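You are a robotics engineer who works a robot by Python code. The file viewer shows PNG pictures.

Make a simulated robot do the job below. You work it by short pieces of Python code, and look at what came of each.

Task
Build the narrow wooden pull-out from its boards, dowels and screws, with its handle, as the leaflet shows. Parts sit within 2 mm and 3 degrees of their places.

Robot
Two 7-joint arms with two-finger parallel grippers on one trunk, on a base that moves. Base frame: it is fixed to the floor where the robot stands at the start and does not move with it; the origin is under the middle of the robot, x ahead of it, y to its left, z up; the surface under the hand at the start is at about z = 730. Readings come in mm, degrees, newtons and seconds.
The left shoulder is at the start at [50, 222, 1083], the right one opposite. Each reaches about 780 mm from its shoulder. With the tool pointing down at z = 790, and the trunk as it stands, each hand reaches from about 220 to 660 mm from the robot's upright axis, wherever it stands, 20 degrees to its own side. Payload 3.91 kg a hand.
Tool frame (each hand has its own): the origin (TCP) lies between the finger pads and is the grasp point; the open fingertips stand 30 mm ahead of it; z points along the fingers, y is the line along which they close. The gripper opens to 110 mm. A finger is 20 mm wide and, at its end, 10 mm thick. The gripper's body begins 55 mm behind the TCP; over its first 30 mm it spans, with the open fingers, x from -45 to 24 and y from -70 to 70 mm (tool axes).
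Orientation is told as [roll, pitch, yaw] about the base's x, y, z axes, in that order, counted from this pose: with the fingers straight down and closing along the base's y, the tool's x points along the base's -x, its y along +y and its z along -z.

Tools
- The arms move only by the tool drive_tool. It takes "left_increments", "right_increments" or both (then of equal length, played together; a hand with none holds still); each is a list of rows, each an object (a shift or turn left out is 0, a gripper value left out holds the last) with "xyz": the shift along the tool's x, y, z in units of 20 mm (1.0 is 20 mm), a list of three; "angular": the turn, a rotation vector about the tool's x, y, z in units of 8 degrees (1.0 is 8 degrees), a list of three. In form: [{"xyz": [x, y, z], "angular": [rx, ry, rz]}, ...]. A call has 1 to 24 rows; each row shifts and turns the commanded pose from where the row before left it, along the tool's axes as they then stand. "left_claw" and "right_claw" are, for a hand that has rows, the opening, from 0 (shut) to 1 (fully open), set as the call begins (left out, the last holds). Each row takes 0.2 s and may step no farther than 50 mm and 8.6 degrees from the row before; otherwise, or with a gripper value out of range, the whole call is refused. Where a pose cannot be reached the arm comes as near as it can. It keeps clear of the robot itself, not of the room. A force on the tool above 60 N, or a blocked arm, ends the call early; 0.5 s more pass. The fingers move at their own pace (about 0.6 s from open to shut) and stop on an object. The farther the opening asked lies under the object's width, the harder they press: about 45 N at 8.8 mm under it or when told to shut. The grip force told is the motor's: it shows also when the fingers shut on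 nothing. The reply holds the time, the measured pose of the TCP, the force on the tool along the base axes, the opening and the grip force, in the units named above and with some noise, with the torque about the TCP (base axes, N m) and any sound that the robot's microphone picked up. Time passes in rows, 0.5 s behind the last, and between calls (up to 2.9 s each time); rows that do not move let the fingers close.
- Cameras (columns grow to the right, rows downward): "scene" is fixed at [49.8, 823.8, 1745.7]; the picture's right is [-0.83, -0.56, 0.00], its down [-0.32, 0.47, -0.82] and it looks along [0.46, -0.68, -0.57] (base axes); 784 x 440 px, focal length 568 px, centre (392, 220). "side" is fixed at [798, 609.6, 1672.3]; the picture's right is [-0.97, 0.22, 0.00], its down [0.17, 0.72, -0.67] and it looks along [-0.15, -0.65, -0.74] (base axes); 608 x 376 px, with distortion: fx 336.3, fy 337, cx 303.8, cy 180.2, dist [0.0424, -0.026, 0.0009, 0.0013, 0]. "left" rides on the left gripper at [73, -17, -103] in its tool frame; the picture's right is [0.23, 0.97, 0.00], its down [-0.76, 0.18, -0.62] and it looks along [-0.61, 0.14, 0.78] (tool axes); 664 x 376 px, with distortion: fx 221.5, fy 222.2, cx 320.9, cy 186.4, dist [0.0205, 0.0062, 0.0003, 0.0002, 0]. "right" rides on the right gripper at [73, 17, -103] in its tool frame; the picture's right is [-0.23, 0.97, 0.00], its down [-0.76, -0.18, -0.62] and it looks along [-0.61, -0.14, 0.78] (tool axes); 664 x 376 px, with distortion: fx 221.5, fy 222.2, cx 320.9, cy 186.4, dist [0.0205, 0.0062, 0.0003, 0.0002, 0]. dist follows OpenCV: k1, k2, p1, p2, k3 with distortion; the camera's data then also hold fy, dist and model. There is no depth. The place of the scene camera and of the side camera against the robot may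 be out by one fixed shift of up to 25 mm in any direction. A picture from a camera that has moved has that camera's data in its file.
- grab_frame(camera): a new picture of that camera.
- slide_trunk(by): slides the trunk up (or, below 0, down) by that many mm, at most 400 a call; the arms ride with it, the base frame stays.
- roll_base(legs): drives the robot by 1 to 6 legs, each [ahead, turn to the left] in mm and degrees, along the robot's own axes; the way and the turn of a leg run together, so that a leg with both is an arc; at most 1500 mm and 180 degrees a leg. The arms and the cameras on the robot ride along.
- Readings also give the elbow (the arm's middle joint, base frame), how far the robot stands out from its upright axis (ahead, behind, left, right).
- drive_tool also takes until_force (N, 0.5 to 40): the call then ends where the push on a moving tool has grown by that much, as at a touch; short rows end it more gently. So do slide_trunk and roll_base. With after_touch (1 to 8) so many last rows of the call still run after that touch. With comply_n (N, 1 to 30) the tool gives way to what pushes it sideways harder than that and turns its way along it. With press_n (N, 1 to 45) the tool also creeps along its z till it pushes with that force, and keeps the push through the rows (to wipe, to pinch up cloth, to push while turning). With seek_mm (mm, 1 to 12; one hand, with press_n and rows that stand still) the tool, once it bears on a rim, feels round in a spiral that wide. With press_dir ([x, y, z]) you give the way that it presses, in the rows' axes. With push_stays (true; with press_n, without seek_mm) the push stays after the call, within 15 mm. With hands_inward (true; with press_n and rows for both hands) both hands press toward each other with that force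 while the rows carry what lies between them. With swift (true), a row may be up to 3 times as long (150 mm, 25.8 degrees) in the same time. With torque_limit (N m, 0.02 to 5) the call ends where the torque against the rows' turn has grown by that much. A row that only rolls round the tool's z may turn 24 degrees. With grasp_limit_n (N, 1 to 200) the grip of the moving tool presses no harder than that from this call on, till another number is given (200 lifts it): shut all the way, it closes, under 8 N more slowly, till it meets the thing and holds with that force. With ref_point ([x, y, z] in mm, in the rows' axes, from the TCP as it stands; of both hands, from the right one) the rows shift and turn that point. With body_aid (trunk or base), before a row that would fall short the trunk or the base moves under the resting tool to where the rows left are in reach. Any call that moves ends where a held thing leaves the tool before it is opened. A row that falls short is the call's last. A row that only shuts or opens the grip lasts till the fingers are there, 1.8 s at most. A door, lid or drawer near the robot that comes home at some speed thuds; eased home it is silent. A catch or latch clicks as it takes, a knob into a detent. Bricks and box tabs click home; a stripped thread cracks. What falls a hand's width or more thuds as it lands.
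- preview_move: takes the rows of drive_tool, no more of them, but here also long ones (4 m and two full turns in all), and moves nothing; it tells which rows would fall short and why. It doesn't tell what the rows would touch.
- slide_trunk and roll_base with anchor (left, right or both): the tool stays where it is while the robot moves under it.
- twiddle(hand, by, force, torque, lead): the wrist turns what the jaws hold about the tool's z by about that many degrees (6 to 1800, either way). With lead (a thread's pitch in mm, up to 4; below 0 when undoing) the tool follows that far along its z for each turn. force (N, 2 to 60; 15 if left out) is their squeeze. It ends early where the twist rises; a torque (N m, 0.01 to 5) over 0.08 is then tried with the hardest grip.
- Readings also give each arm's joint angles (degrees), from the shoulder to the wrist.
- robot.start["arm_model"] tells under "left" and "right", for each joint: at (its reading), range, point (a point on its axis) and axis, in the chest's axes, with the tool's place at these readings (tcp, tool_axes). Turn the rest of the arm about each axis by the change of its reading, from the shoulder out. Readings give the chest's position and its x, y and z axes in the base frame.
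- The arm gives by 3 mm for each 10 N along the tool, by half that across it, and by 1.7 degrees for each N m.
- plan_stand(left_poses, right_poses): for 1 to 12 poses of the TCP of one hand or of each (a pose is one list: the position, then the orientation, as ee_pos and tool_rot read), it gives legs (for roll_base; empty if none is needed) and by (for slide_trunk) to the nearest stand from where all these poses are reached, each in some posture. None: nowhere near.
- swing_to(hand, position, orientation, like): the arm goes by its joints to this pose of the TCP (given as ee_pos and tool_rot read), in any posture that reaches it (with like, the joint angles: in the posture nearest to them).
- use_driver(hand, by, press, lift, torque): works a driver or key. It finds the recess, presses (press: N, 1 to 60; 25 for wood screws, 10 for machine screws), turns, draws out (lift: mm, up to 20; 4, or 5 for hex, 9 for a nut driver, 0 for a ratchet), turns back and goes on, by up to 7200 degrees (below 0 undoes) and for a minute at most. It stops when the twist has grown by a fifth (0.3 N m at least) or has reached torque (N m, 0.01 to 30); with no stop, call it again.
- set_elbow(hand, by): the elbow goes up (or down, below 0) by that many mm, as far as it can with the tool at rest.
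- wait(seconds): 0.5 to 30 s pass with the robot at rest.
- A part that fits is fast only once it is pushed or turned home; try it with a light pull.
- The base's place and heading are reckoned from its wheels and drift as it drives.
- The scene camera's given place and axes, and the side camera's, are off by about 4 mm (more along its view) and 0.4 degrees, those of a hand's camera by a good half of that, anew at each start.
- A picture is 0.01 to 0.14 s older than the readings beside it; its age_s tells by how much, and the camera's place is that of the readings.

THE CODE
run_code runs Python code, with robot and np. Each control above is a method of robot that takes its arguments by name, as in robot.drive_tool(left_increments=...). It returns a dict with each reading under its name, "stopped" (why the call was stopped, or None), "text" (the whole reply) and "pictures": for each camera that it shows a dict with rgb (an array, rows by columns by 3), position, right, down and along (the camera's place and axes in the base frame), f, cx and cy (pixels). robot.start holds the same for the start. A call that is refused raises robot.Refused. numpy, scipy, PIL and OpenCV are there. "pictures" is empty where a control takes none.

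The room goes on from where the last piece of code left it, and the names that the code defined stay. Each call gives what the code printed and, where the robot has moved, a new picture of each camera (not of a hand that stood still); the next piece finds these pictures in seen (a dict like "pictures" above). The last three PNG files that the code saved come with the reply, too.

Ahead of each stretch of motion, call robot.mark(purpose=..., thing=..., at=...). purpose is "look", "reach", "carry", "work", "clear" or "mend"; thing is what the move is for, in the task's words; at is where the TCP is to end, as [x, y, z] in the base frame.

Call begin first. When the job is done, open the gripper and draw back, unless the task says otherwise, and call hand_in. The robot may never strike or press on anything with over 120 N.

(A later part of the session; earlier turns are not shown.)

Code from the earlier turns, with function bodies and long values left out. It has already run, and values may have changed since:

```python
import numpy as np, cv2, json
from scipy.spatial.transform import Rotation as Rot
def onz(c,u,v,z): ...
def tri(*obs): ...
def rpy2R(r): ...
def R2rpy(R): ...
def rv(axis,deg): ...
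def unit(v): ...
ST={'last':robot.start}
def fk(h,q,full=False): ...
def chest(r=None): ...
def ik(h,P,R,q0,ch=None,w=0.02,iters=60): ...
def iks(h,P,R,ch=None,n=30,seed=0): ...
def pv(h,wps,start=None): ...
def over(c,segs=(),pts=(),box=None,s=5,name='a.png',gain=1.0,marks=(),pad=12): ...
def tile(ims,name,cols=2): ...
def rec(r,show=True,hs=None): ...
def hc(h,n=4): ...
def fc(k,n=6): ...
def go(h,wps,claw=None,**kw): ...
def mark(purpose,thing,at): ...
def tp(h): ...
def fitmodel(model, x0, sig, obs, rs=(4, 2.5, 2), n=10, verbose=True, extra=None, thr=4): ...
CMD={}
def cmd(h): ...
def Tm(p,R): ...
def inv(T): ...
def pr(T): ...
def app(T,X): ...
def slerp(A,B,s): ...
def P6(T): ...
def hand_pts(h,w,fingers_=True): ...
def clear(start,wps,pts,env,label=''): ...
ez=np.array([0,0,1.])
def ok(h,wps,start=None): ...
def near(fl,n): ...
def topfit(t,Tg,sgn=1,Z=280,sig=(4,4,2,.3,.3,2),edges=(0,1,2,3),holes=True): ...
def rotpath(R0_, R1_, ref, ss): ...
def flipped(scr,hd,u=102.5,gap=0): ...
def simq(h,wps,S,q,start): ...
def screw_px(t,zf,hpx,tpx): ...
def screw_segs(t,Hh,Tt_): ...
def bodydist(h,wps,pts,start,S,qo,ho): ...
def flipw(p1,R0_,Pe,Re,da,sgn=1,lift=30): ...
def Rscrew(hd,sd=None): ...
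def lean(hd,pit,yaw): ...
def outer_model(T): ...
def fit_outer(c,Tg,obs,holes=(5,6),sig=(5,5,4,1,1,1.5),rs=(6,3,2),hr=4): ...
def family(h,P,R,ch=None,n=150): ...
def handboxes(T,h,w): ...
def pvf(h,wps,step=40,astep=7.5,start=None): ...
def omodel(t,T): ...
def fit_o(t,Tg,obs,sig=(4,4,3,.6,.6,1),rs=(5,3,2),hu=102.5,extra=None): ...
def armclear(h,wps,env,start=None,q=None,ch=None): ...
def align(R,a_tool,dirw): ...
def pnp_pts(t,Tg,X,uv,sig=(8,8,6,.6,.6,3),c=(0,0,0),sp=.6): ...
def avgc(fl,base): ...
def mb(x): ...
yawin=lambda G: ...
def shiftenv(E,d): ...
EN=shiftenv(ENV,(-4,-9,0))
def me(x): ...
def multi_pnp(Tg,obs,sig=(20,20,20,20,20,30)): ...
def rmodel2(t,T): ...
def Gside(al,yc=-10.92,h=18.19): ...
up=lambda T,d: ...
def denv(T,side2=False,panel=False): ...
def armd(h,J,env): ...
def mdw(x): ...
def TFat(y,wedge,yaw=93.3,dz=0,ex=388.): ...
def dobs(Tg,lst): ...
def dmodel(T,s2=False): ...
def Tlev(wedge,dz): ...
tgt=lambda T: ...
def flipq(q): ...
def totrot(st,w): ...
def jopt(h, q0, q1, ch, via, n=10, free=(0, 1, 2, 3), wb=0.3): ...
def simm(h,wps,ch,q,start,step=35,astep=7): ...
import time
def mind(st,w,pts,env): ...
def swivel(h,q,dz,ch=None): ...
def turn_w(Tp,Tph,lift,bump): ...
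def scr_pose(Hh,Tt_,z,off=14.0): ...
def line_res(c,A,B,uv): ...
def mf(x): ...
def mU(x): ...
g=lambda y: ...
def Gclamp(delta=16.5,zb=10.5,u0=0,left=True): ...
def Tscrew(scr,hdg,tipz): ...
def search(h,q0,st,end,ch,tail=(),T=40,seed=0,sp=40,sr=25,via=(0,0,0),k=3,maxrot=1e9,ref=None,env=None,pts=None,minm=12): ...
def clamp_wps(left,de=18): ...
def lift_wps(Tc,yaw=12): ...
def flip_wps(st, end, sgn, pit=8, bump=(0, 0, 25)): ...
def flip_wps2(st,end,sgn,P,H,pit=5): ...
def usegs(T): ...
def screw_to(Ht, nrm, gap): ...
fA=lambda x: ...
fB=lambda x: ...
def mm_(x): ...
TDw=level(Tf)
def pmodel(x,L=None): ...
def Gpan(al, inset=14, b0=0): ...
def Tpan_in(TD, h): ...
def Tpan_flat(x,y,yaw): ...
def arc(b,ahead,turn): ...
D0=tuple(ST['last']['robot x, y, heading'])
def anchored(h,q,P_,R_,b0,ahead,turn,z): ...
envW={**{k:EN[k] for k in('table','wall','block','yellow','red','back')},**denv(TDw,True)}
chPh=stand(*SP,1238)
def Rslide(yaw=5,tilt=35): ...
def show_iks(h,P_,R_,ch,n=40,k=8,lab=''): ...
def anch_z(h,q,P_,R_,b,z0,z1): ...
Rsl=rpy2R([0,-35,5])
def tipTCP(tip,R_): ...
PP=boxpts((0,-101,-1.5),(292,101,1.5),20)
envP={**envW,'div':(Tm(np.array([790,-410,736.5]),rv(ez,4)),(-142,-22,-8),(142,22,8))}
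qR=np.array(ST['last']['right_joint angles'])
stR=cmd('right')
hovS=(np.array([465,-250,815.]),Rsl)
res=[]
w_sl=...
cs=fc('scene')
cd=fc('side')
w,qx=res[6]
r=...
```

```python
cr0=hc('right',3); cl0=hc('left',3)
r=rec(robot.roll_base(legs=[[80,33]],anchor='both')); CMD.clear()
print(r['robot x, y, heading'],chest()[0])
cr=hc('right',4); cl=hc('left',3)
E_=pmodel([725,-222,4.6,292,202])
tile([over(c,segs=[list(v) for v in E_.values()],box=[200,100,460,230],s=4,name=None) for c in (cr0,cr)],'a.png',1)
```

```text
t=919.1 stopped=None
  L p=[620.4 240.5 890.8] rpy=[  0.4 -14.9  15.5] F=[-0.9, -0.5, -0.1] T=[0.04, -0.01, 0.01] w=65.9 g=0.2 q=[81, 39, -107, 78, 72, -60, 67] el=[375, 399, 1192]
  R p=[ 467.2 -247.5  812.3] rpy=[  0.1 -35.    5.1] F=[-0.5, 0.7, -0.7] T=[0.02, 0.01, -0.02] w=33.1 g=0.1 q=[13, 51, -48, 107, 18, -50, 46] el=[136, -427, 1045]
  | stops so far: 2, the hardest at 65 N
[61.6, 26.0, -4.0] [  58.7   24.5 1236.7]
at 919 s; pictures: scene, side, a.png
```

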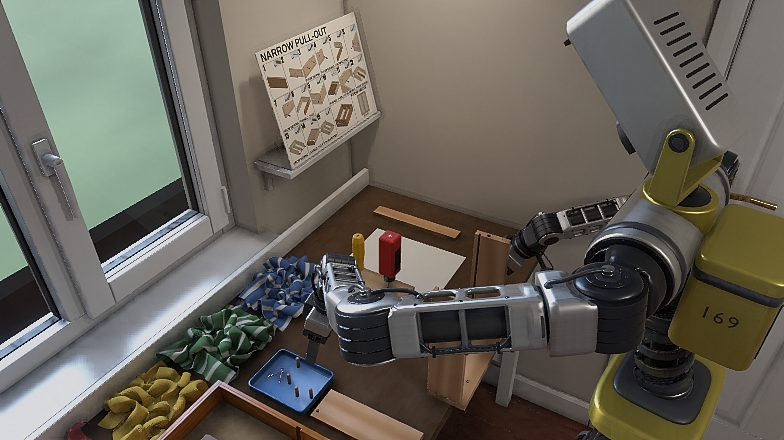

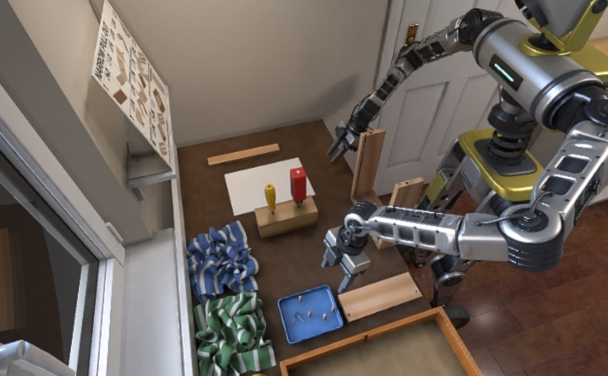

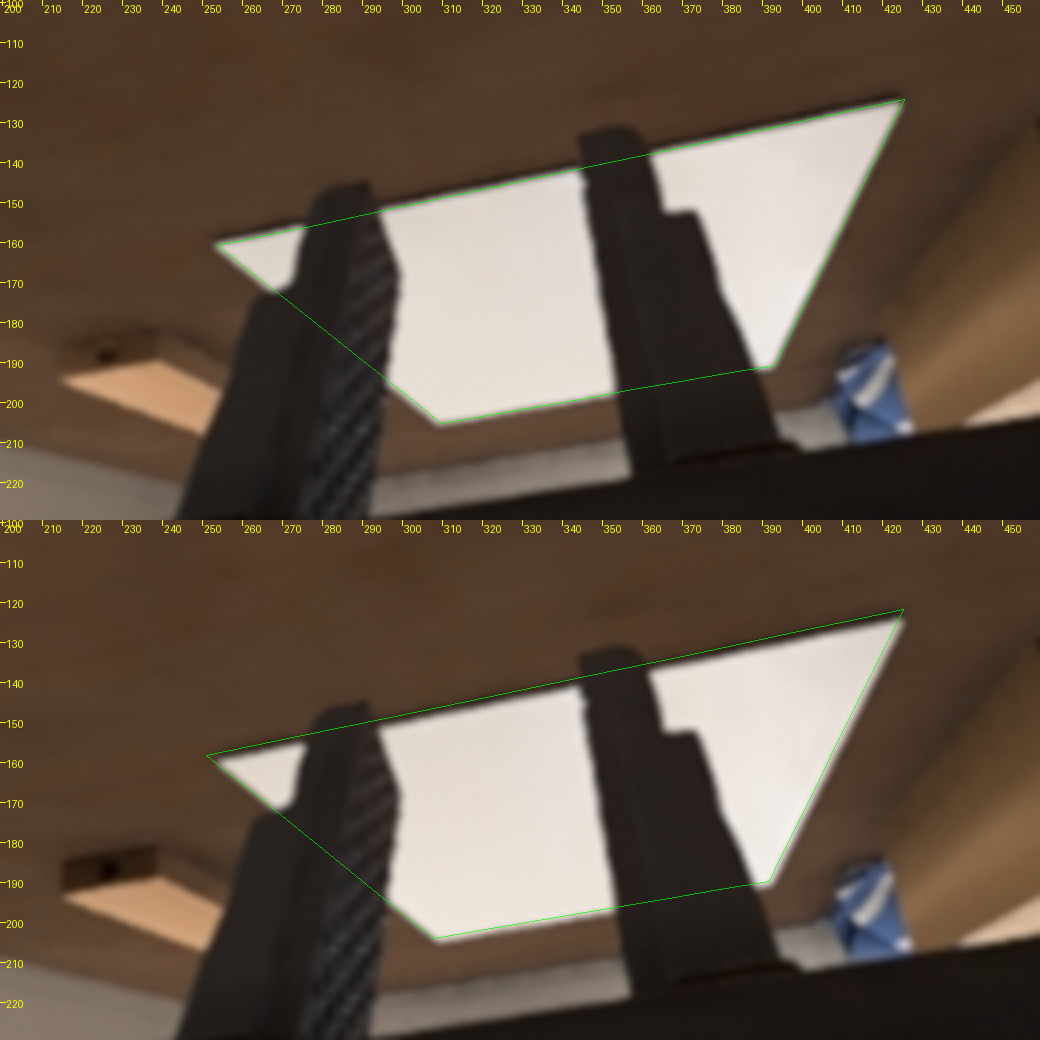

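```python
xp=fitmodel(pmodel,[727,-221,4.8,292,202],[10,10,3,.1,.1],[(cr,'near',(.03,.3)),(cr,'near',(.45,.65)),(cr,'left',(.05,.95)),(cr,'far',(.05,.4)),(cr,'right',(.02,.15))])
a_=np.array([np.cos(np.radians(xp[2])),np.sin(np.radians(xp[2])),0]); near=np.array([xp[0],xp[1],732])-a_*146; tip0=near+a_*82; print(near,tip0)
Rsl=rpy2R([0,-35,xp[2]])
w=[(tipTCP(tip0+[-25,-2,22],Rsl),Rsl),(tipTCP(tip0+[0,0,9],Rsl),Rsl)]
assert ok('right',w+[(tipTCP(tip0,Rsl),Rsl),(tipTCP([428,-256,732],Rsl),Rsl)],cmd('right'))
r=go('right',w,step=30)
r=go('right',[(tipTCP(tip0-[0,0,8],Rsl),Rsl)],step=3,until_force=4,ease=False)
print(tp('right')[0]+tp('right')[1]@np.array([10,0,30]))
```

```text
fit [ 730.15 -219.64    5.25  292.02  202.06] [('near', 10, -0.12, 0.12), ('near', 10, 0.23, 0.09), ('left', 10, 0.33, 0.44), ('far', 10, 0.54, 0.09), ('right', 10, 0.29, 0.09)]
[ 584.76 -232.99  732.  ] [ 666.42 -225.49  732.  ]
t=921.1 stopped=None
  R p=[ 657.7 -226.2  770.9] rpy=[  0.1 -35.    5.2] F=[-0.5, 0.8, 0.6] T=[0.01, 0.05, 0.02] w=33.1 g=0.1 q=[42, 20, -53, 48, 35, -37, 18] el=[286, -299, 1033]
  | stops so far: 2, the hardest at 65 N
  err right [-0.27 -0.1   0.4 ] 0.11
t=922.6 stopped=stopped in row 5 (right hand): the force on the tool changed by as much as was asked; the commanded pose now lies on the row's line, as far along as the tool got
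  R p=[ 657.9 -225.2  765.1] rpy=[  0.1 -34.9   5.2] F=[-0.8, -0.3, 1.8] T=[0.0, -0.02, -0.03] w=33.1 g=0.0 q=[42, 19, -53, 46, 36, -36, 17] el=[286, -294, 1033]
  | stops so far: 2, the hardest at 65 N | stopped in row 5 (right hand): the force on the tool changed by as much as was asked; the commanded pose now lies on the row's line, as far along as the tool got
  err right [ -0.43  -1.08 -10.8 ] 0.12
[ 666.8  -224.37  734.78]
at 923 s; pictures: scene, right, side
```

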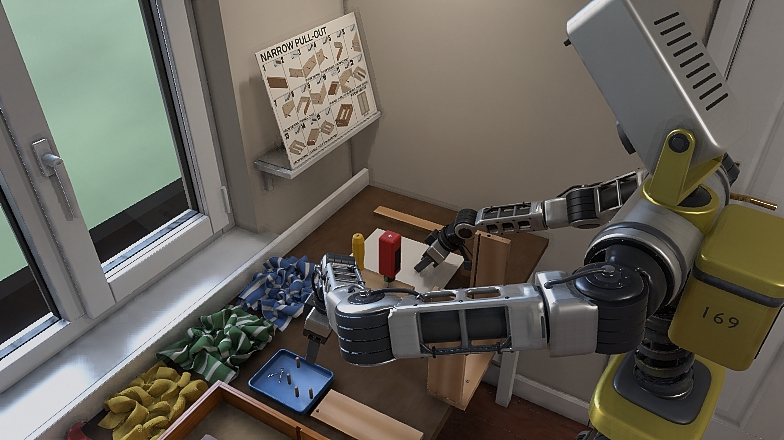

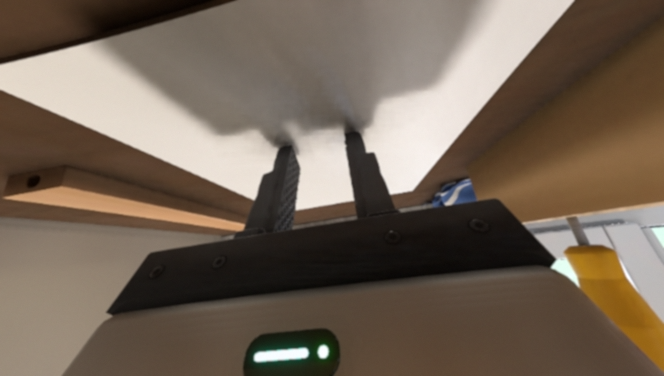

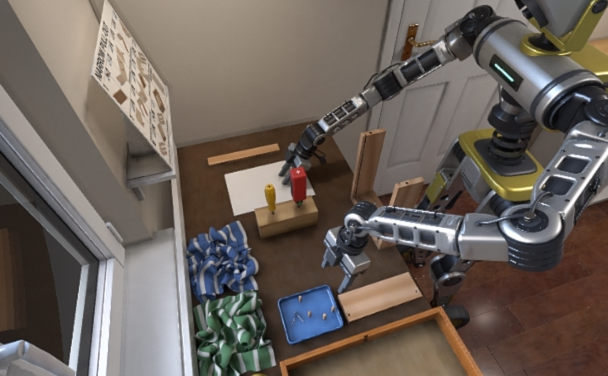

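```python
crA=hc('right',2)
p,R=tp('right'); dn=R.T@np.array([0,0,-1.]); dv=unit(np.array([428-667,-256+225,0.])); st_=R.T@dv
mark('work','bottom panel',p+dv*240)
rows=[{'xyz':[0,0,0]}]*3+[{'xyz':(st_*s/20).tolist()} for s in (3,6,9,10,10,8,4)]
r=rec(robot.drive_tool(right_increments=rows,press_n=9,press_dir=dn.tolist()),True,['right']); CMD.clear()
cr=hc('right',2)
tile([over(c,box=[0,0,664,260],s=2,name=None) for c in (crA,cr)],'a.png',1)
```

```text
t=925.0 stopped=None
  R p=[ 609.5 -231.4  763.6] rpy=[  0.1 -36.    5.4] F=[3.7, 1.1, 7.3] T=[-0.05, -0.17, -0.03] w=33.1 g=0.0 q=[33, 27, -51, 64, 28, -40, 26] el=[240, -331, 1012]
  | stops so far: 2, the hardest at 65 N
at 925 s; pictures: scene, right, side, a.png
```

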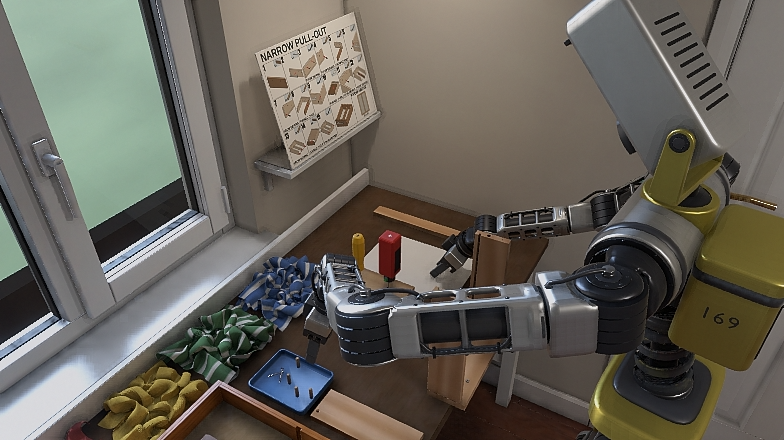

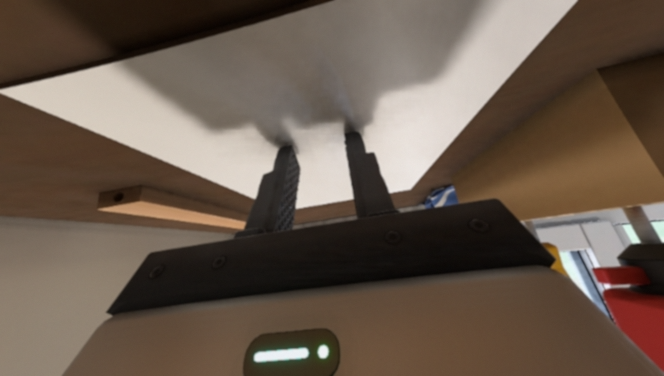

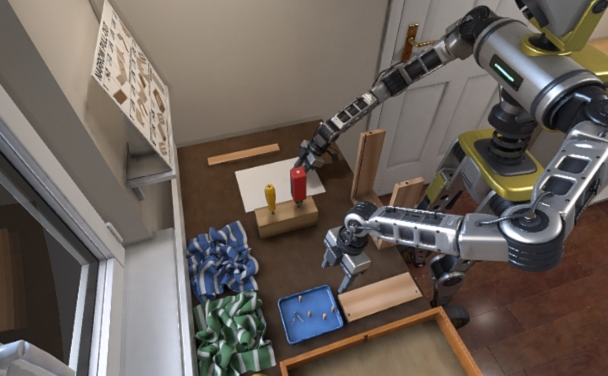

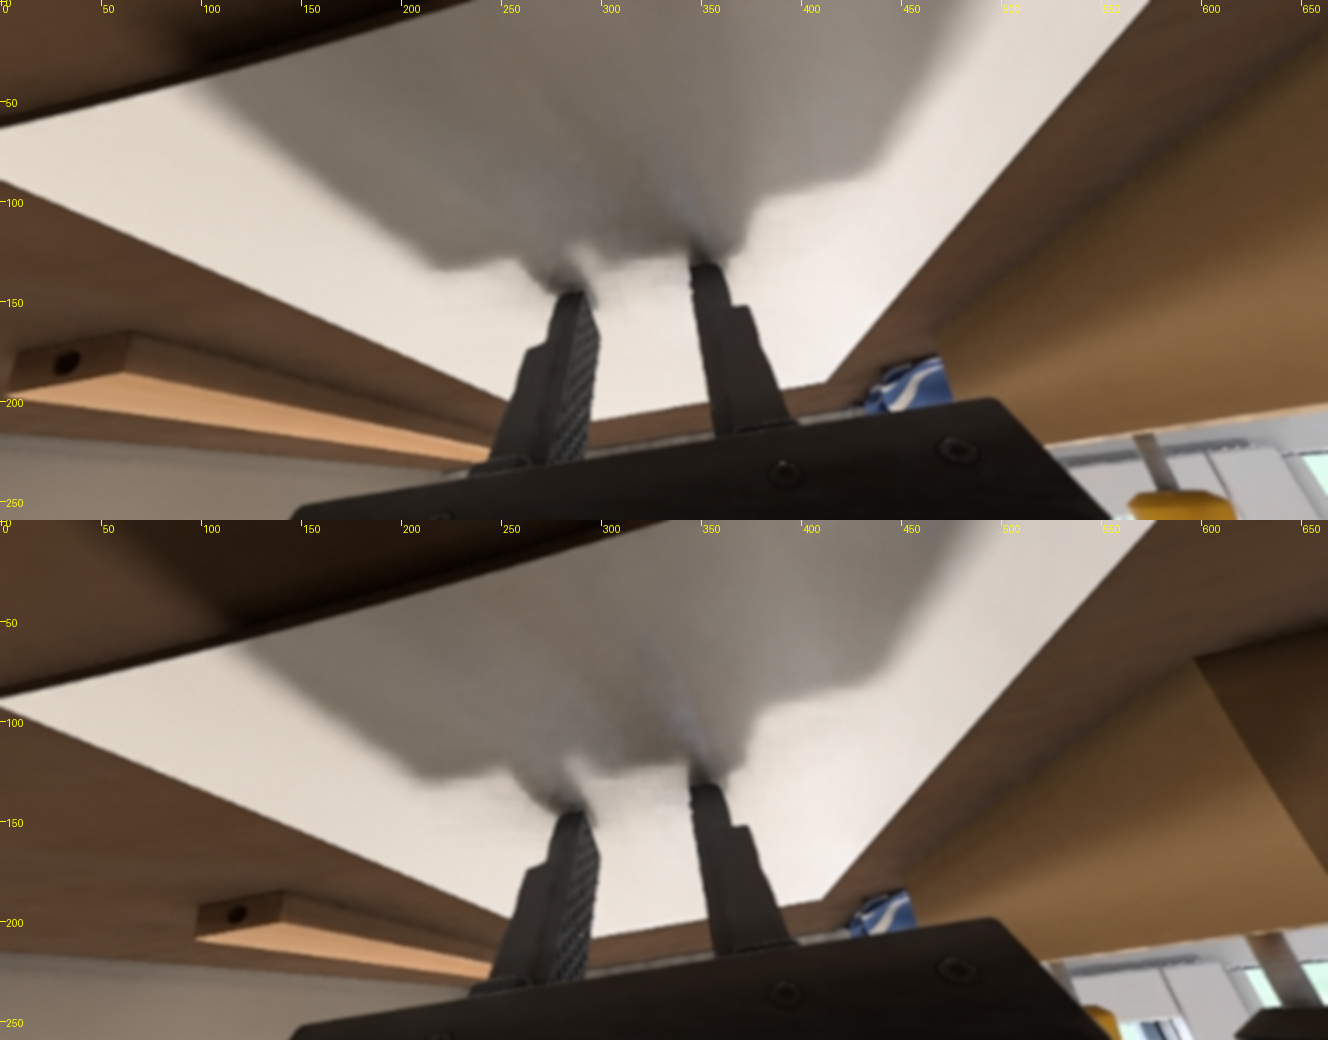

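```python
def pan_near(c,pxs):
    Q=np.array([onz(c,u,v,c['tcp'][0][2]-30.3) for u,v in pxs]); return Q
tipw=lambda c:c['tcp'][0]+c['tcp'][1]@np.array([10,0,30.])
for c,pxs in ((crA,[(0,64),(100,38),(230,4)]),(cr,[(0,89),(100,66),(330,4)])):
    Q=pan_near(c,pxs); t=unit(Q[-1]-Q[0]); n=np.array([t[1],-t[0],0]); print(Q.round(1),'inset',(tipw(c)-Q[0])@n,'yaw',np.degrees(np.arctan2(n[1],n[0])))
p,R=tp('right'); tip=tipw(cr); print(tip)
tgt=np.array([423,-255,tip[2]]); L_=np.linalg.norm(tgt-tip); st_=R.T@unit(tgt-tip); dn=R.T@np.array([0,0,-1.])
ss=np.array([3,7,11]+[13]*12+[10,6,3.]); ss*=L_/ss.sum()
rows=[{'xyz':[0,0,0]}]*2+[{'xyz':(st_*s/20).tolist()} for s in ss]
r=rec(robot.drive_tool(right_increments=rows,press_n=13,press_dir=dn.tolist()),True,['right']); CMD.clear()
cr=hc('right',3); print(tipw(cr))
over(cr,box=[0,0,664,260],s=2,name='a.png')
```

```text
[[ 590.3 -316.4  734.8]
 [ 587.  -281.4  734.8]
 [ 584.3 -239.9  734.8]] inset 83.4504708006014 yaw 4.459039526109205
[[ 549.8 -333.5  733.3]
 [ 546.8 -295.9  733.3]
 [ 540.8 -217.8  733.3]] inset 76.9687507578379 yaw 4.426260850462543
[ 619.01 -230.43  733.41]
t=929.3 stopped=None
  R p=[ 415.5 -257.1  764.7] rpy=[  0.1 -36.2   5.3] F=[4.8, -0.1, 10.9] T=[-0.05, -0.25, 0.01] w=33.4 g=0.1 q=[-3, 49, -41, 105, 7, -41, 48] el=[84, -414, 1033]
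  | stops so far: 2, the hardest at 65 N
[ 425.13 -256.16  734.62]
at 929 s; pictures: scene, right, side, a.png
```

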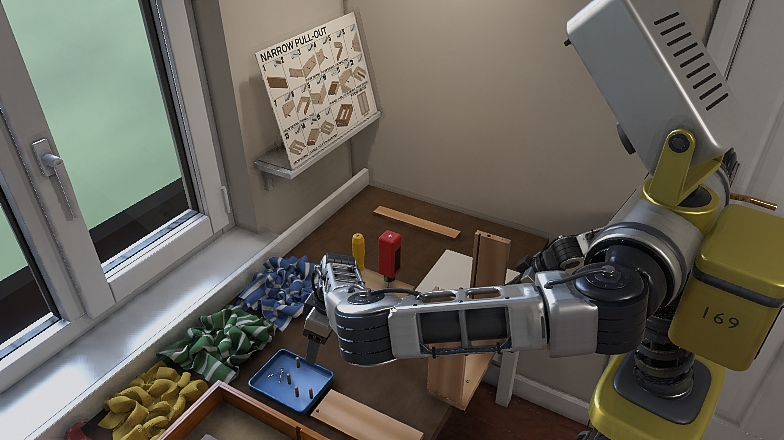

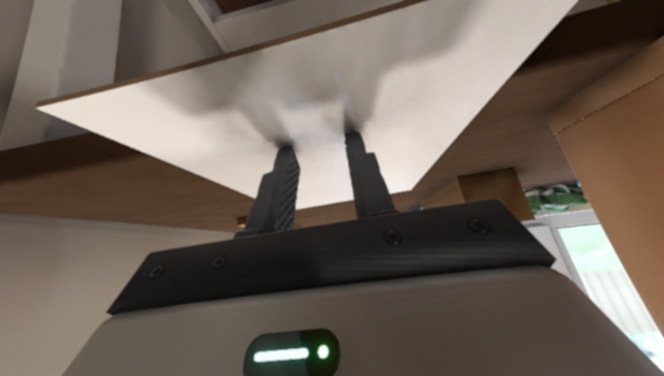

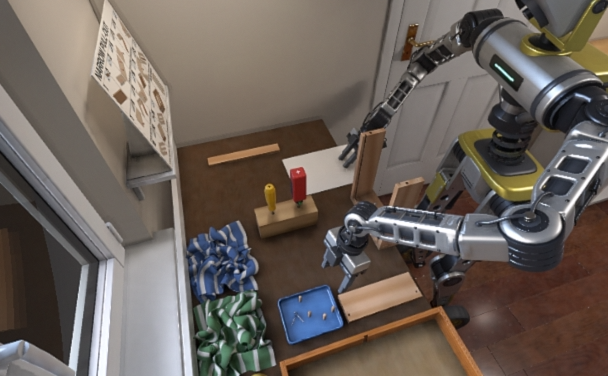

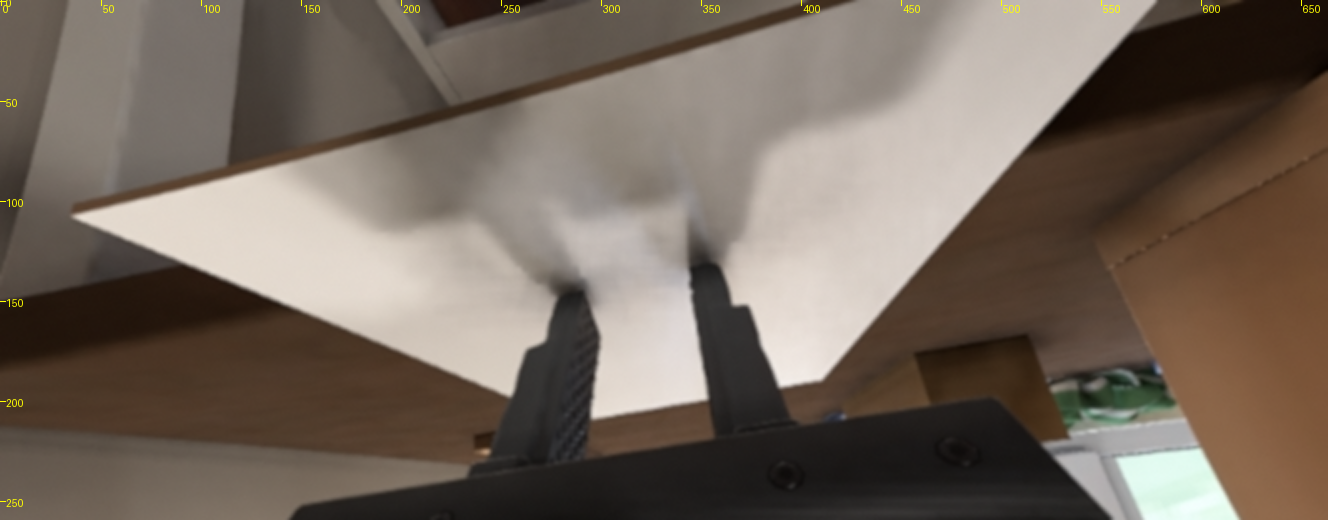

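```python
def pm3(T,L=292,W=202,t=3):
    P=app(T,[[0,W/2,t/2],[0,-W/2,t/2],[L,-W/2,t/2],[L,W/2,t/2]]); B=app(T,[[0,W/2,-t/2],[0,-W/2,-t/2],[L,-W/2,-t/2],[L,W/2,-t/2]])
    return {'near':(P[0],P[1]),'right':(P[1],P[2]),'far':(P[2],P[3]),'left':(P[3],P[0]),'nearb':(B[0],B[1]),'rightb':(B[1],B[2]),'farb':(B[2],B[3]),'leftb':(B[3],B[0])}
Q=pan_near(cr,[(36,107),(200,66),(400,12)]); print(Q)
Tp_=lambda x:Tm(x[:3],rv(ez,x[3]))
c0=Q[0]+101*np.array([-np.sin(np.radians(4.4)),np.cos(np.radians(4.4)),0])
xq=fitmodel(lambda x:pm3(Tp_(x)),np.r_[c0[:2],732.5,4.4],[8,8,4,3],[(cr,'near',(.47,.97)),(cr,'right',(.02,.6)),(cr,'left',(.02,.9)),(cr,'far',(.05,.25)),(cr,'far',(.72,.95))])
TP=Tp_(xq); over(cr,segs=[list(v) for v in pm3(TP).values()],box=[0,0,664,260],s=2,name='a.png',gain=1.2)
te=np.array([onz(cr,u,v,xq[2]-1.5) for u,v in [(0,181),(140,152),(512,77),(600,55)]]); print(te.round(1)); print(app(inv(TP),te).round(1))
```

```text
[[ 364.81 -359.85  734.43]
 [ 358.72 -291.14  734.43]
 [ 353.57 -221.29  734.43]]
fit [ 356.44 -261.73  732.33    5.15] [('near', 10, 0.02, 0.03), ('right', 10, -0.06, 0.21), ('left', 10, -0.0, 0.23), ('far', 10, 0.12, 0.64), ('far', 6, 0.44, 0.08)]
[[ 421.4 -462.5  730.8]
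 [ 413.1 -364.2  730.8]
 [ 404.3 -151.   730.8]
 [ 400.9 -115.1  730.8]]
[[  46.7 -205.8   -1.5]
 [  47.2 -107.1   -1.5]
 [  57.6  106.    -1.5]
 [  57.4  142.1   -1.5]]
at 929 s; pictures: a.png
```

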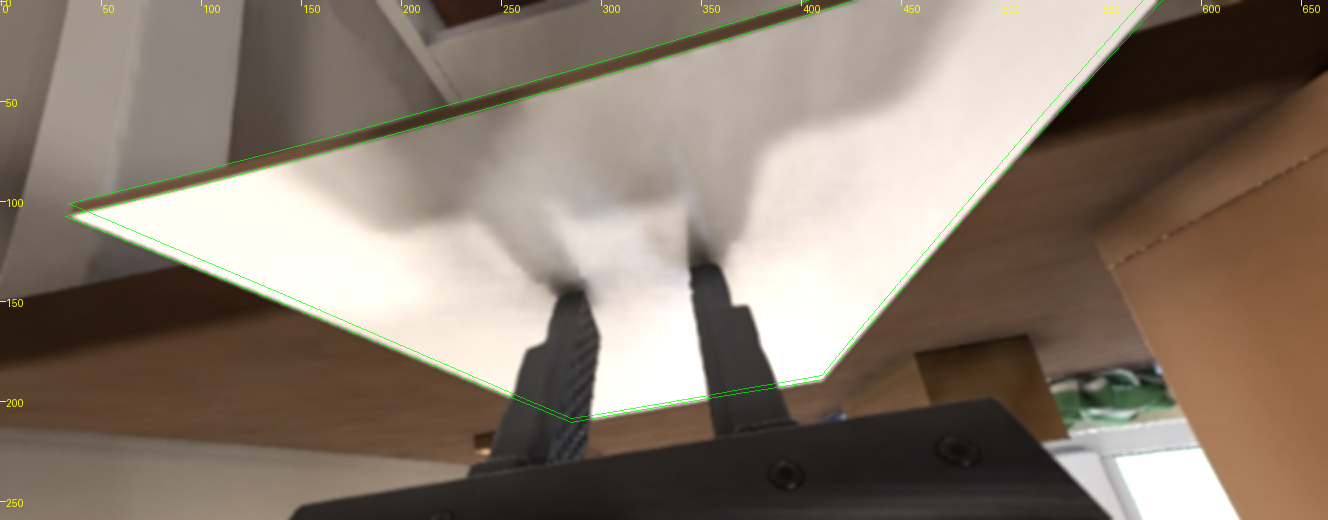

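```python
G=Gpan(-25,10); pp,Rp=pr(TP@G); chN=chest(); qR=np.array(ST['last']['right_joint angles']); stR=tp('right')
envQ={**envP,'panel':(TP,(0,-101,-1.5),(292,101,1.5))}
up0=(stR[0]+[-8,0,22],stR[1]); qu,e,a,J=ik('right',*up0,qR,chN)
pre=(pp-Rp[:,2]*58+[0,0,2],Rp); cand=[]
for qg in ([-15,21,-38,65,67,65,-124],[-20,13,-22,65,50,57,-118],[-7,27,-58,65,84,75,-127]):
    qb,e,a,J=ik('right',*pre,qg,chN)
    for via in [(325,-255,790),(330,-250,805)]:
        w,Q=jopt('right',qu,qb,chN,via=via,n=10); w[-1]=pre
        q,e,mm,els=simm('right',[up0]+w+[(pp,Rp)],chN,qR,stR,25,5); print(qb.round(),totrot(up0,w),q.round(),round(e,1),round(mm),els[-1].round(),els[:,1].min().round(),round(mind(up0,w,hand_pts('right',33),envQ)))
        cand.append([up0]+w)
print(pv('right',cand[0]+[(pp,Rp)],stR))
```

```text
[ -21.   20.  -39.   69.   66.   70. -126.] (132, 150) [-17. -18.  29.  66. -23.  48. -82.] 0.0 2 [  30. -112.  959.] -458.0 15
[ -21.   20.  -39.   69.   66.   70. -126.] (131, 161) [-17. -18.  29.  66. -23.  48. -82.] 0.0 2 [  30. -112.  959.] -457.0 13
[ -27.   11.  -23.   69.   49.   61. -120.] (126, 147) [-17. -18.  29.  66. -23.  48. -82.] 0.0 2 [  30. -112.  959.] -453.0 14
[ -27.   11.  -23.   69.   49.   61. -120.] (127, 159) [-17. -18.  29.  66. -23.  48. -82.] 0.0 2 [  30. -112.  959.] -453.0 12
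[ -12.   27.  -59.   69.   83.   81. -129.] (151, 156) [-18. -16.  25.  66. -18.  48. -84.] 0.0 4 [  24. -120.  958.] -474.0 12
[ -12.   27.  -59.   69.   83.   81. -129.] (153, 170) [-19. -16.  25.  66. -17.  48. -84.] 0.0 4 [  24. -120.  958.] -477.0 9
right hand would fall short: row 11, 12 (row 11: the arm would meet the robot's body; short by 9.0 mm and 11.0 degrees; the last pose is in reach with the trunk moved by -150.0 mm; with body_aid the robot looks for a place from which the rows are in reach)
at 929 s; pictures: scene, side
```

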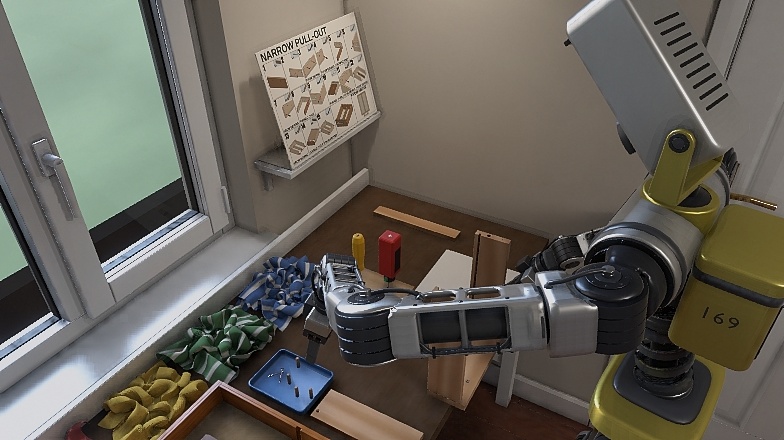

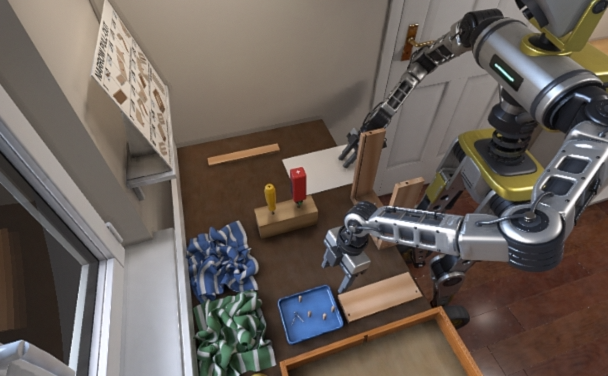

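```python
def ps(h,Ts):
    r=robot.plan_stand(**{h+'_poses':[P6(T) for T in Ts]})
    return None if r is None else {k:r.get(k) for k in('legs','by')}
for al,b0 in [(-25,0),(-25,-30),(-15,0),(-15,-20),(-10,-20),(0,0),(-20,-50)]:
    T=TP@Gpan(al,10,b0); Tq=T@Tm([0,0,-52],np.eye(3))
    print(al,b0,'wrist',app(Tq,[0,0,-190]).round(),ps('right',[T]),ps('right',[Tq]),[(round(m),q.round().astype(int).tolist(),e.round().astype(int).tolist()) for m,q,e in iks('right',*pr(Tpan_in(TDw,10)@Gpan(al,10,b0)),chN,n=25)[:1]])
```

```text
-25 0 wrist [ 139. -179.  732.] {'legs': [], 'by': -200.0} {'legs': [], 'by': -200.0} [(30, [122, 23, -84, 88, -49, 85, -23], [323, -313, 1389])]
-25 -30 wrist [ 141. -209.  732.] {'legs': [], 'by': -100.0} {'legs': [], 'by': -100.0} [(32, [123, 18, -84, 86, -49, 83, -22], [329, -289, 1396])]
-15 0 wrist [ 128. -219.  732.] {'legs': [], 'by': -100.0} {'legs': [], 'by': -100.0} [(28, [142, 15, -109, 84, -32, 82, -35], [274, -271, 1463])]
-15 -20 wrist [ 130. -239.  732.] {'legs': [], 'by': -100.0} {'legs': [], 'by': -100.0} [(29, [141, 12, -107, 81, -32, 82, -33], [280, -256, 1462])]
-10 -20 wrist [ 127. -260.  732.] {'legs': [], 'by': -100.0} {'legs': [], 'by': -100.0} [(29, [141, 9, -107, 79, -34, 86, -33], [281, -241, 1465])]
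0 0 wrist [ 125. -283.  732.] {'legs': [], 'by': -100.0} {'legs': [], 'by': -100.0} [(21, [142, 6, -108, 77, -38, 94, -33], [279, -227, 1468])]
-20 -50 wrist [ 137. -249.  732.] {'legs': [], 'by': -100.0} {'legs': [], 'by': -100.0} [(31, [139, 10, -106, 81, -31, 77, -32], [287, -247, 1459])]
at 929 s; pictures: scene, side
```

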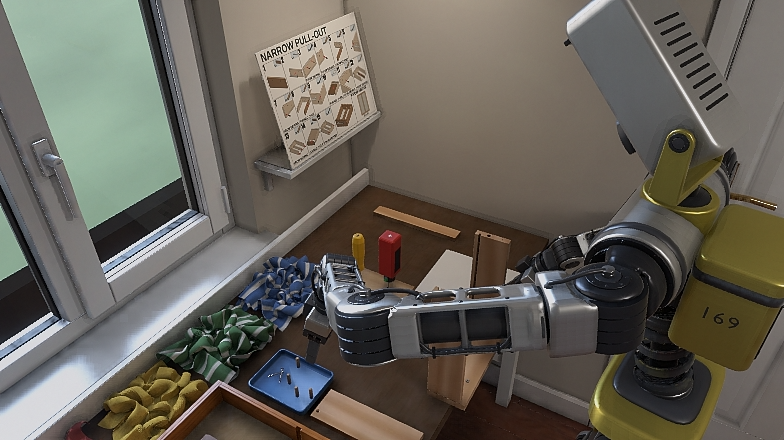

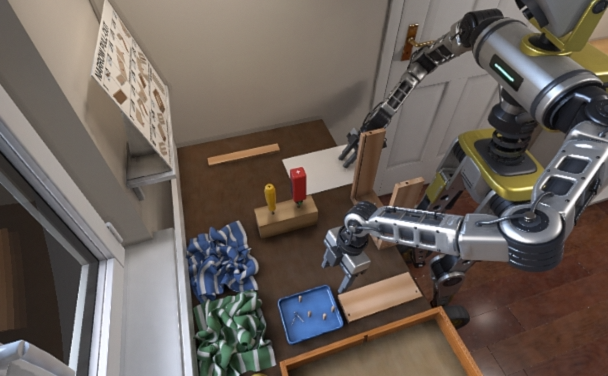

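```python
print(ps('right',[Tm(*stR)]),ps('right',[Tpan_in(TDw,10)@G]),ps('right',[Tpan_in(TDw,-280)@G]))
for al,b0 in [(-25,0),(-15,0),(-15,-20)]:
    for dz in (30,60,90,120,150):
        T=Tm([0,0,dz],np.eye(3))@TP@Gpan(al,10,b0); Tq=T@Tm([0,0,-52],np.eye(3))
        print(al,b0,dz,ps('right',[T,Tq]))
```

```text
{'legs': [], 'by': 0.0} {'legs': [], 'by': 0.0} {'legs': [], 'by': 0.0}
-25 0 30 {'legs': [], 'by': -100.0}
-25 0 60 {'legs': [], 'by': -100.0}
-25 0 90 {'legs': [], 'by': 0.0}
-25 0 120 {'legs': [], 'by': 0.0}
-25 0 150 {'legs': [], 'by': 0.0}
-15 0 30 {'legs': [], 'by': -100.0}
-15 0 60 {'legs': [], 'by': 0.0}
-15 0 90 {'legs': [], 'by': 0.0}
-15 0 120 {'legs': [], 'by': 0.0}
-15 0 150 {'legs': [], 'by': 0.0}
-15 -20 30 {'legs': [], 'by': -100.0}
-15 -20 60 {'legs': [], 'by': 0.0}
-15 -20 90 {'legs': [], 'by': 0.0}
-15 -20 120 {'legs': [], 'by': 0.0}
-15 -20 150 {'legs': [], 'by': 0.0}
at 929 s; pictures: scene, side
```

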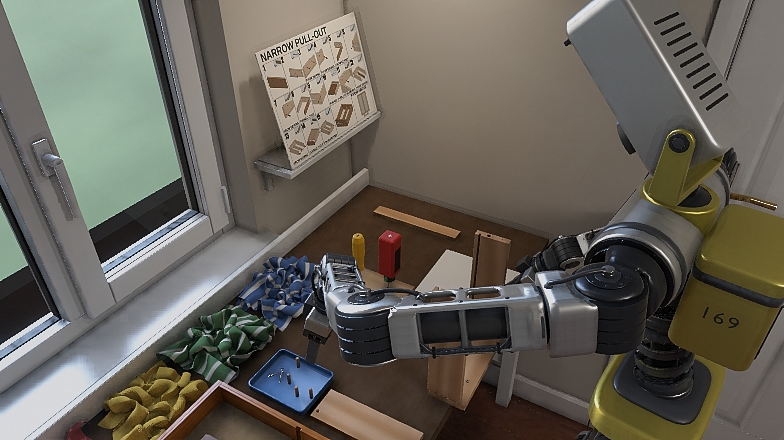

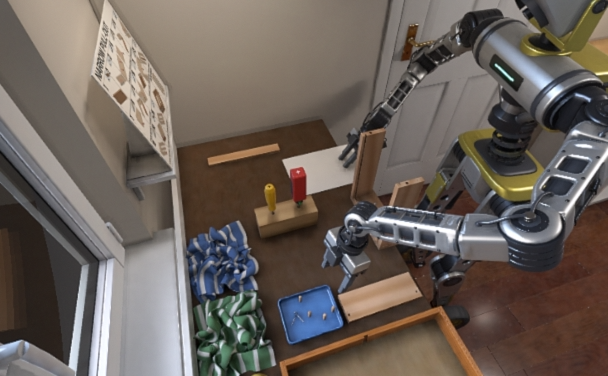

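```python
G=Gpan(-7,10,8); pp,Rp=pr(TP@G); PPt=app(inv(G),PP); DZ=110
pre=(pp-Rp[:,2]*55+[0,0,DZ+3],Rp); print(pre[0],R2rpy(Rp),ps('right',[TP@G,TP@G@Tm([0,0,-55],np.eye(3))]))
show_iks('right',*pre,chN,lab='pre',k=8)
up0=(stR[0]+[-8,0,30],stR[1]); qu,e,a,J=ik('right',*up0,qR,chN); cand=[]
for qg in ([-35,20,-15,95,40,45,-110],[-28,30,-35,95,60,55,-120],[-18,40,-55,95,75,65,-125]):
    qb,e,a,J=ik('right',*pre,qg,chN)
    wl=[(chN[1]@fk('right',qu+(qb-qu)*s)[0]+chN[0],chN[1]@fk('right',qu+(qb-qu)*s)[1]) for s in np.linspace(0,1,11)[1:]]
    print('lin',qb.round(),totrot(up0,wl),round(mind(up0,wl,hand_pts('right',33),envQ)),np.array([p for p,_ in wl])[1::2].round().tolist())
    w,Q=jopt('right',qu,qb,chN,via=(345,-255,835),n=10); w[-1]=pre
    for ww in (wl[:-1]+[pre],w):
        q,e,mm,els=simm('right',[up0]+ww,chN,qR,stR,25,5); print('   ',totrot(up0,ww),q.round(),round(e,1),round(mm),els[-1].round(),els[:,1].min().round(),round(mind(up0,ww,hand_pts('right',33),envQ)))
        cand.append([up0]+ww)
```

```text
[ 310.71 -251.09  845.33] [-90.     0.    88.15] {'legs': [], 'by': -100.0}
pre
    11 [-43, -12, 18, 103, 142, -39, 126] [-89, -134, 1010]
    10 [-46, 17, -6, 103, -154, -36, 76] [-104, -273, 1025]
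    14 [-46, 20, -8, 103, -150, -37, 73] [-101, -284, 1026]
    24 [-42, 33, -22, 103, 53, 46, -123] [-72, -345, 1035]
    24 [-42, 33, -22, 103, 54, 47, -124] [-71, -346, 1035]
    13 [152, 132, 134, 103, -106, -63, 46] [-8, -407, 1047]
    41 [-19, 53, -60, 103, -99, -71, 44] [25, -424, 1051]
    14 [30, 52, -123, 103, -76, -101, 46] [164, -431, 1062]
lin [ -45.   24.  -13.  103.   40.   40. -114.] (130, 226) 25 [[393.0, -200.0, 788.0], [382.0, -168.0, 799.0], [371.0, -167.0, 817.0], [351.0, -198.0, 834.0], [311.0, -251.0, 845.0]]
    (130, 226) [-42. -16.  22. 103. -46.  42. -49.] 0.0 7 [ -79. -115. 1008.] -433.0 25
    (123, 112) [-40. -18.  25. 103. -50.  44. -46.] 0.0 5 [ -72. -103. 1007.] -463.0 35
lin [ -38.   39.  -30.  103.   62.   53. -128.] (141, 249) 18 [[382.0, -194.0, 785.0], [365.0, -157.0, 800.0], [355.0, -156.0, 823.0], [342.0, -191.0, 840.0], [311.0, -251.0, 845.0]]
    (141, 249) [-43. -12.  18. 103. -39.  39. -54.] 0.0 11 [ -89. -133. 1010.] -438.0 18
    (140, 114) [-43. -12.  18. 103. -39.  39. -54.] 0.0 11 [ -88. -132. 1010.] -475.0 36
lin [ -24.   51.  -51.  103.   77.   67. -135.] (151, 280) 15 [[376.0, -184.0, 787.0], [356.0, -142.0, 807.0], [348.0, -143.0, 834.0], [339.0, -184.0, 848.0], [311.0, -251.0, 845.0]]
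    (151, 280) [-44.  -8.  15. 103. -32.  37. -59.] 0.0 15 [ -96. -150. 1011.] -441.0 15
    (146, 115) [-45.  -6.  13. 103. -28.  36. -62.] 0.0 17 [ -99. -158. 1012.] -480.0 36
at 929 s; pictures: scene, side
```

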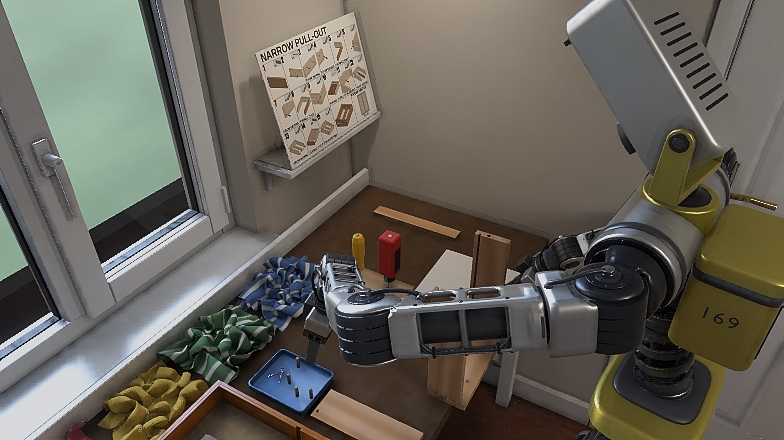

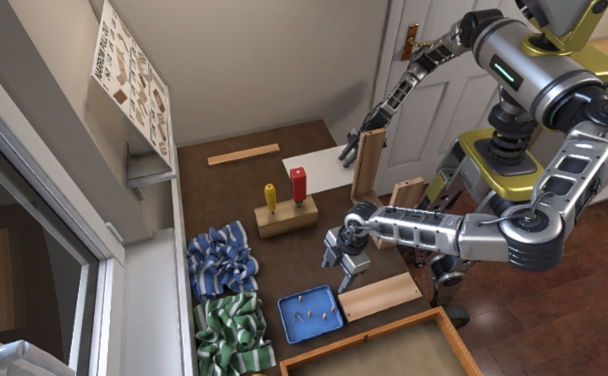

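```python
def optpath(h,q0,st,end,ch,cost,k=4,T=60,seed=0,ref=None,via=(0,0,0),sr=22,sp=25,x0=None,step=30,astep=7,verbose=True):
    rng=np.random.default_rng(seed); ss=np.linspace(0,1,k+2)[1:-1]
    Rs=rotpath(st[1],end[1],ref,ss) if ref is not None else [slerp(st[1],end[1],s) for s in ss]
    def mk(x):
        a,b,c,d=x[:3]*sr,x[3:6]*sr*.6,np.array(via)+x[6:9]*sp,x[9:12]*sp*.6
        return [(st[0]+(end[0]-st[0])*s+c*4*s*(1-s)+d*10*s*(1-s)*(s-.5),Rot.from_rotvec(np.radians(a*4*s*(1-s)+b*10*s*(1-s)*(s-.5))).as_matrix()@R_) for s,R_ in zip(ss,Rs)]+[end]
    def ev(x):
        w=mk(x); q,e,mm,els=simm(h,w,ch,q0,st,step,astep); tr_=totrot(st,w)
        return tr_[0]+tr_[1]/5+e*10+max(0,15-mm)*4+cost(w,q,els),dict(w=w,q=q,e=e,mm=mm,els=els,tr=tr_,x=x)
    t0=time.time(); mu=np.zeros(12) if x0 is None else np.array(x0); sg=np.ones(12)*(1 if x0 is None else .4); best=ev(mu); n=0
    while time.time()-t0<T:
        P=[ev(mu+sg*rng.normal(size=12)) for _ in range(24)]+[best]; n+=24; P.sort(key=lambda p:p[0]); best=P[0]
        X=np.array([p[1]['x'] for p in P[:6]]); mu=X.mean(0); sg=.6*sg+.4*np.maximum(X.std(0)*1.2,.08)
    o=best[1]
    if verbose: print('opt',n,round(best[0]),o['tr'],o['q'].round(),round(o['e'],1),round(o['mm']),o['els'][-1].round(),'ymin',o['els'][:,1].min().round())
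    return o
HPr=hand_pts('right',33)[::3]
def cost1(w,q,els): return max(0,q[2]+20)*3+(200 if q[5]<0 else 0)+max(0,25-mind(up0,w,HPr,envQs))*5+max(0,-465-els[:,1].min())*3
envQs={k:envQ[k] for k in('table','side2','front','panel')}
o1=optpath('right',qu,up0,pre,chN,cost1,k=5,T=100,via=(-10,0,15))
print(round(mind(up0,o1['w'],hand_pts('right',33),envQ)))
for st_ in ((25,5),(20,6),(40,7.5)):
    q,e,mm,els=simm('right',[up0]+o1['w'],chN,qR,stR,*st_); print(q.round(),round(e,1),round(mm))
```

```text
opt 672 185 (143, 135) [ -41.   34.  -23.  103.   55.   47. -124.] 0.0 25 [ -69. -349. 1036.] ymin -470.0
25
[ -42.   33.  -22.  103.   54.   47. -124.] 0.0 24
[ -41.   34.  -23.  103.   55.   47. -124.] 0.0 25
[ -41.   34.  -23.  103.   55.   47. -124.] 0.0 25
at 929 s; pictures: none, as the robot has not moved
```

```python
CMD['right']=stR; w=[up0]+o1['w']
t=pvf('right',w,25,6); print(t)
if t=='every row is in reach' or (t.startswith('too many') and ok('right',w,stR)):
    mark('reach','bottom panel',pp)
    r=go('right',w,claw=0.3,step=25,astep=6.5)
    cr=hc('right',3); over(cr,segs=[list(v) for v in pm3(TP).values()],box=[0,0,664,376],s=2,name='a.png',gain=1.2)
    p,R=tp('right'); clear((p,R),[(p-[0,0,DZ],R)],hand_pts('right',33),envQ)
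```

```text
too many rows 29
t=936.0 stopped=None
  R p=[ 309.3 -249.5  839.3] rpy=[-88.7   0.1  88. ] F=[-0.3, 0.8, -0.6] T=[0.02, -0.03, -0.02] w=33.4 g=0.0 q=[-43, 30, -19, 103, 50, 44, -122] el=[-81, -331, 1034]
  | stops so far: 2, the hardest at 65 N
  err right [ 1.4  -1.63  6.01] 1.35
  clear  {'panel': (15, [309, -249, 751])}
at 936 s; pictures: scene, right, side, a.png
```

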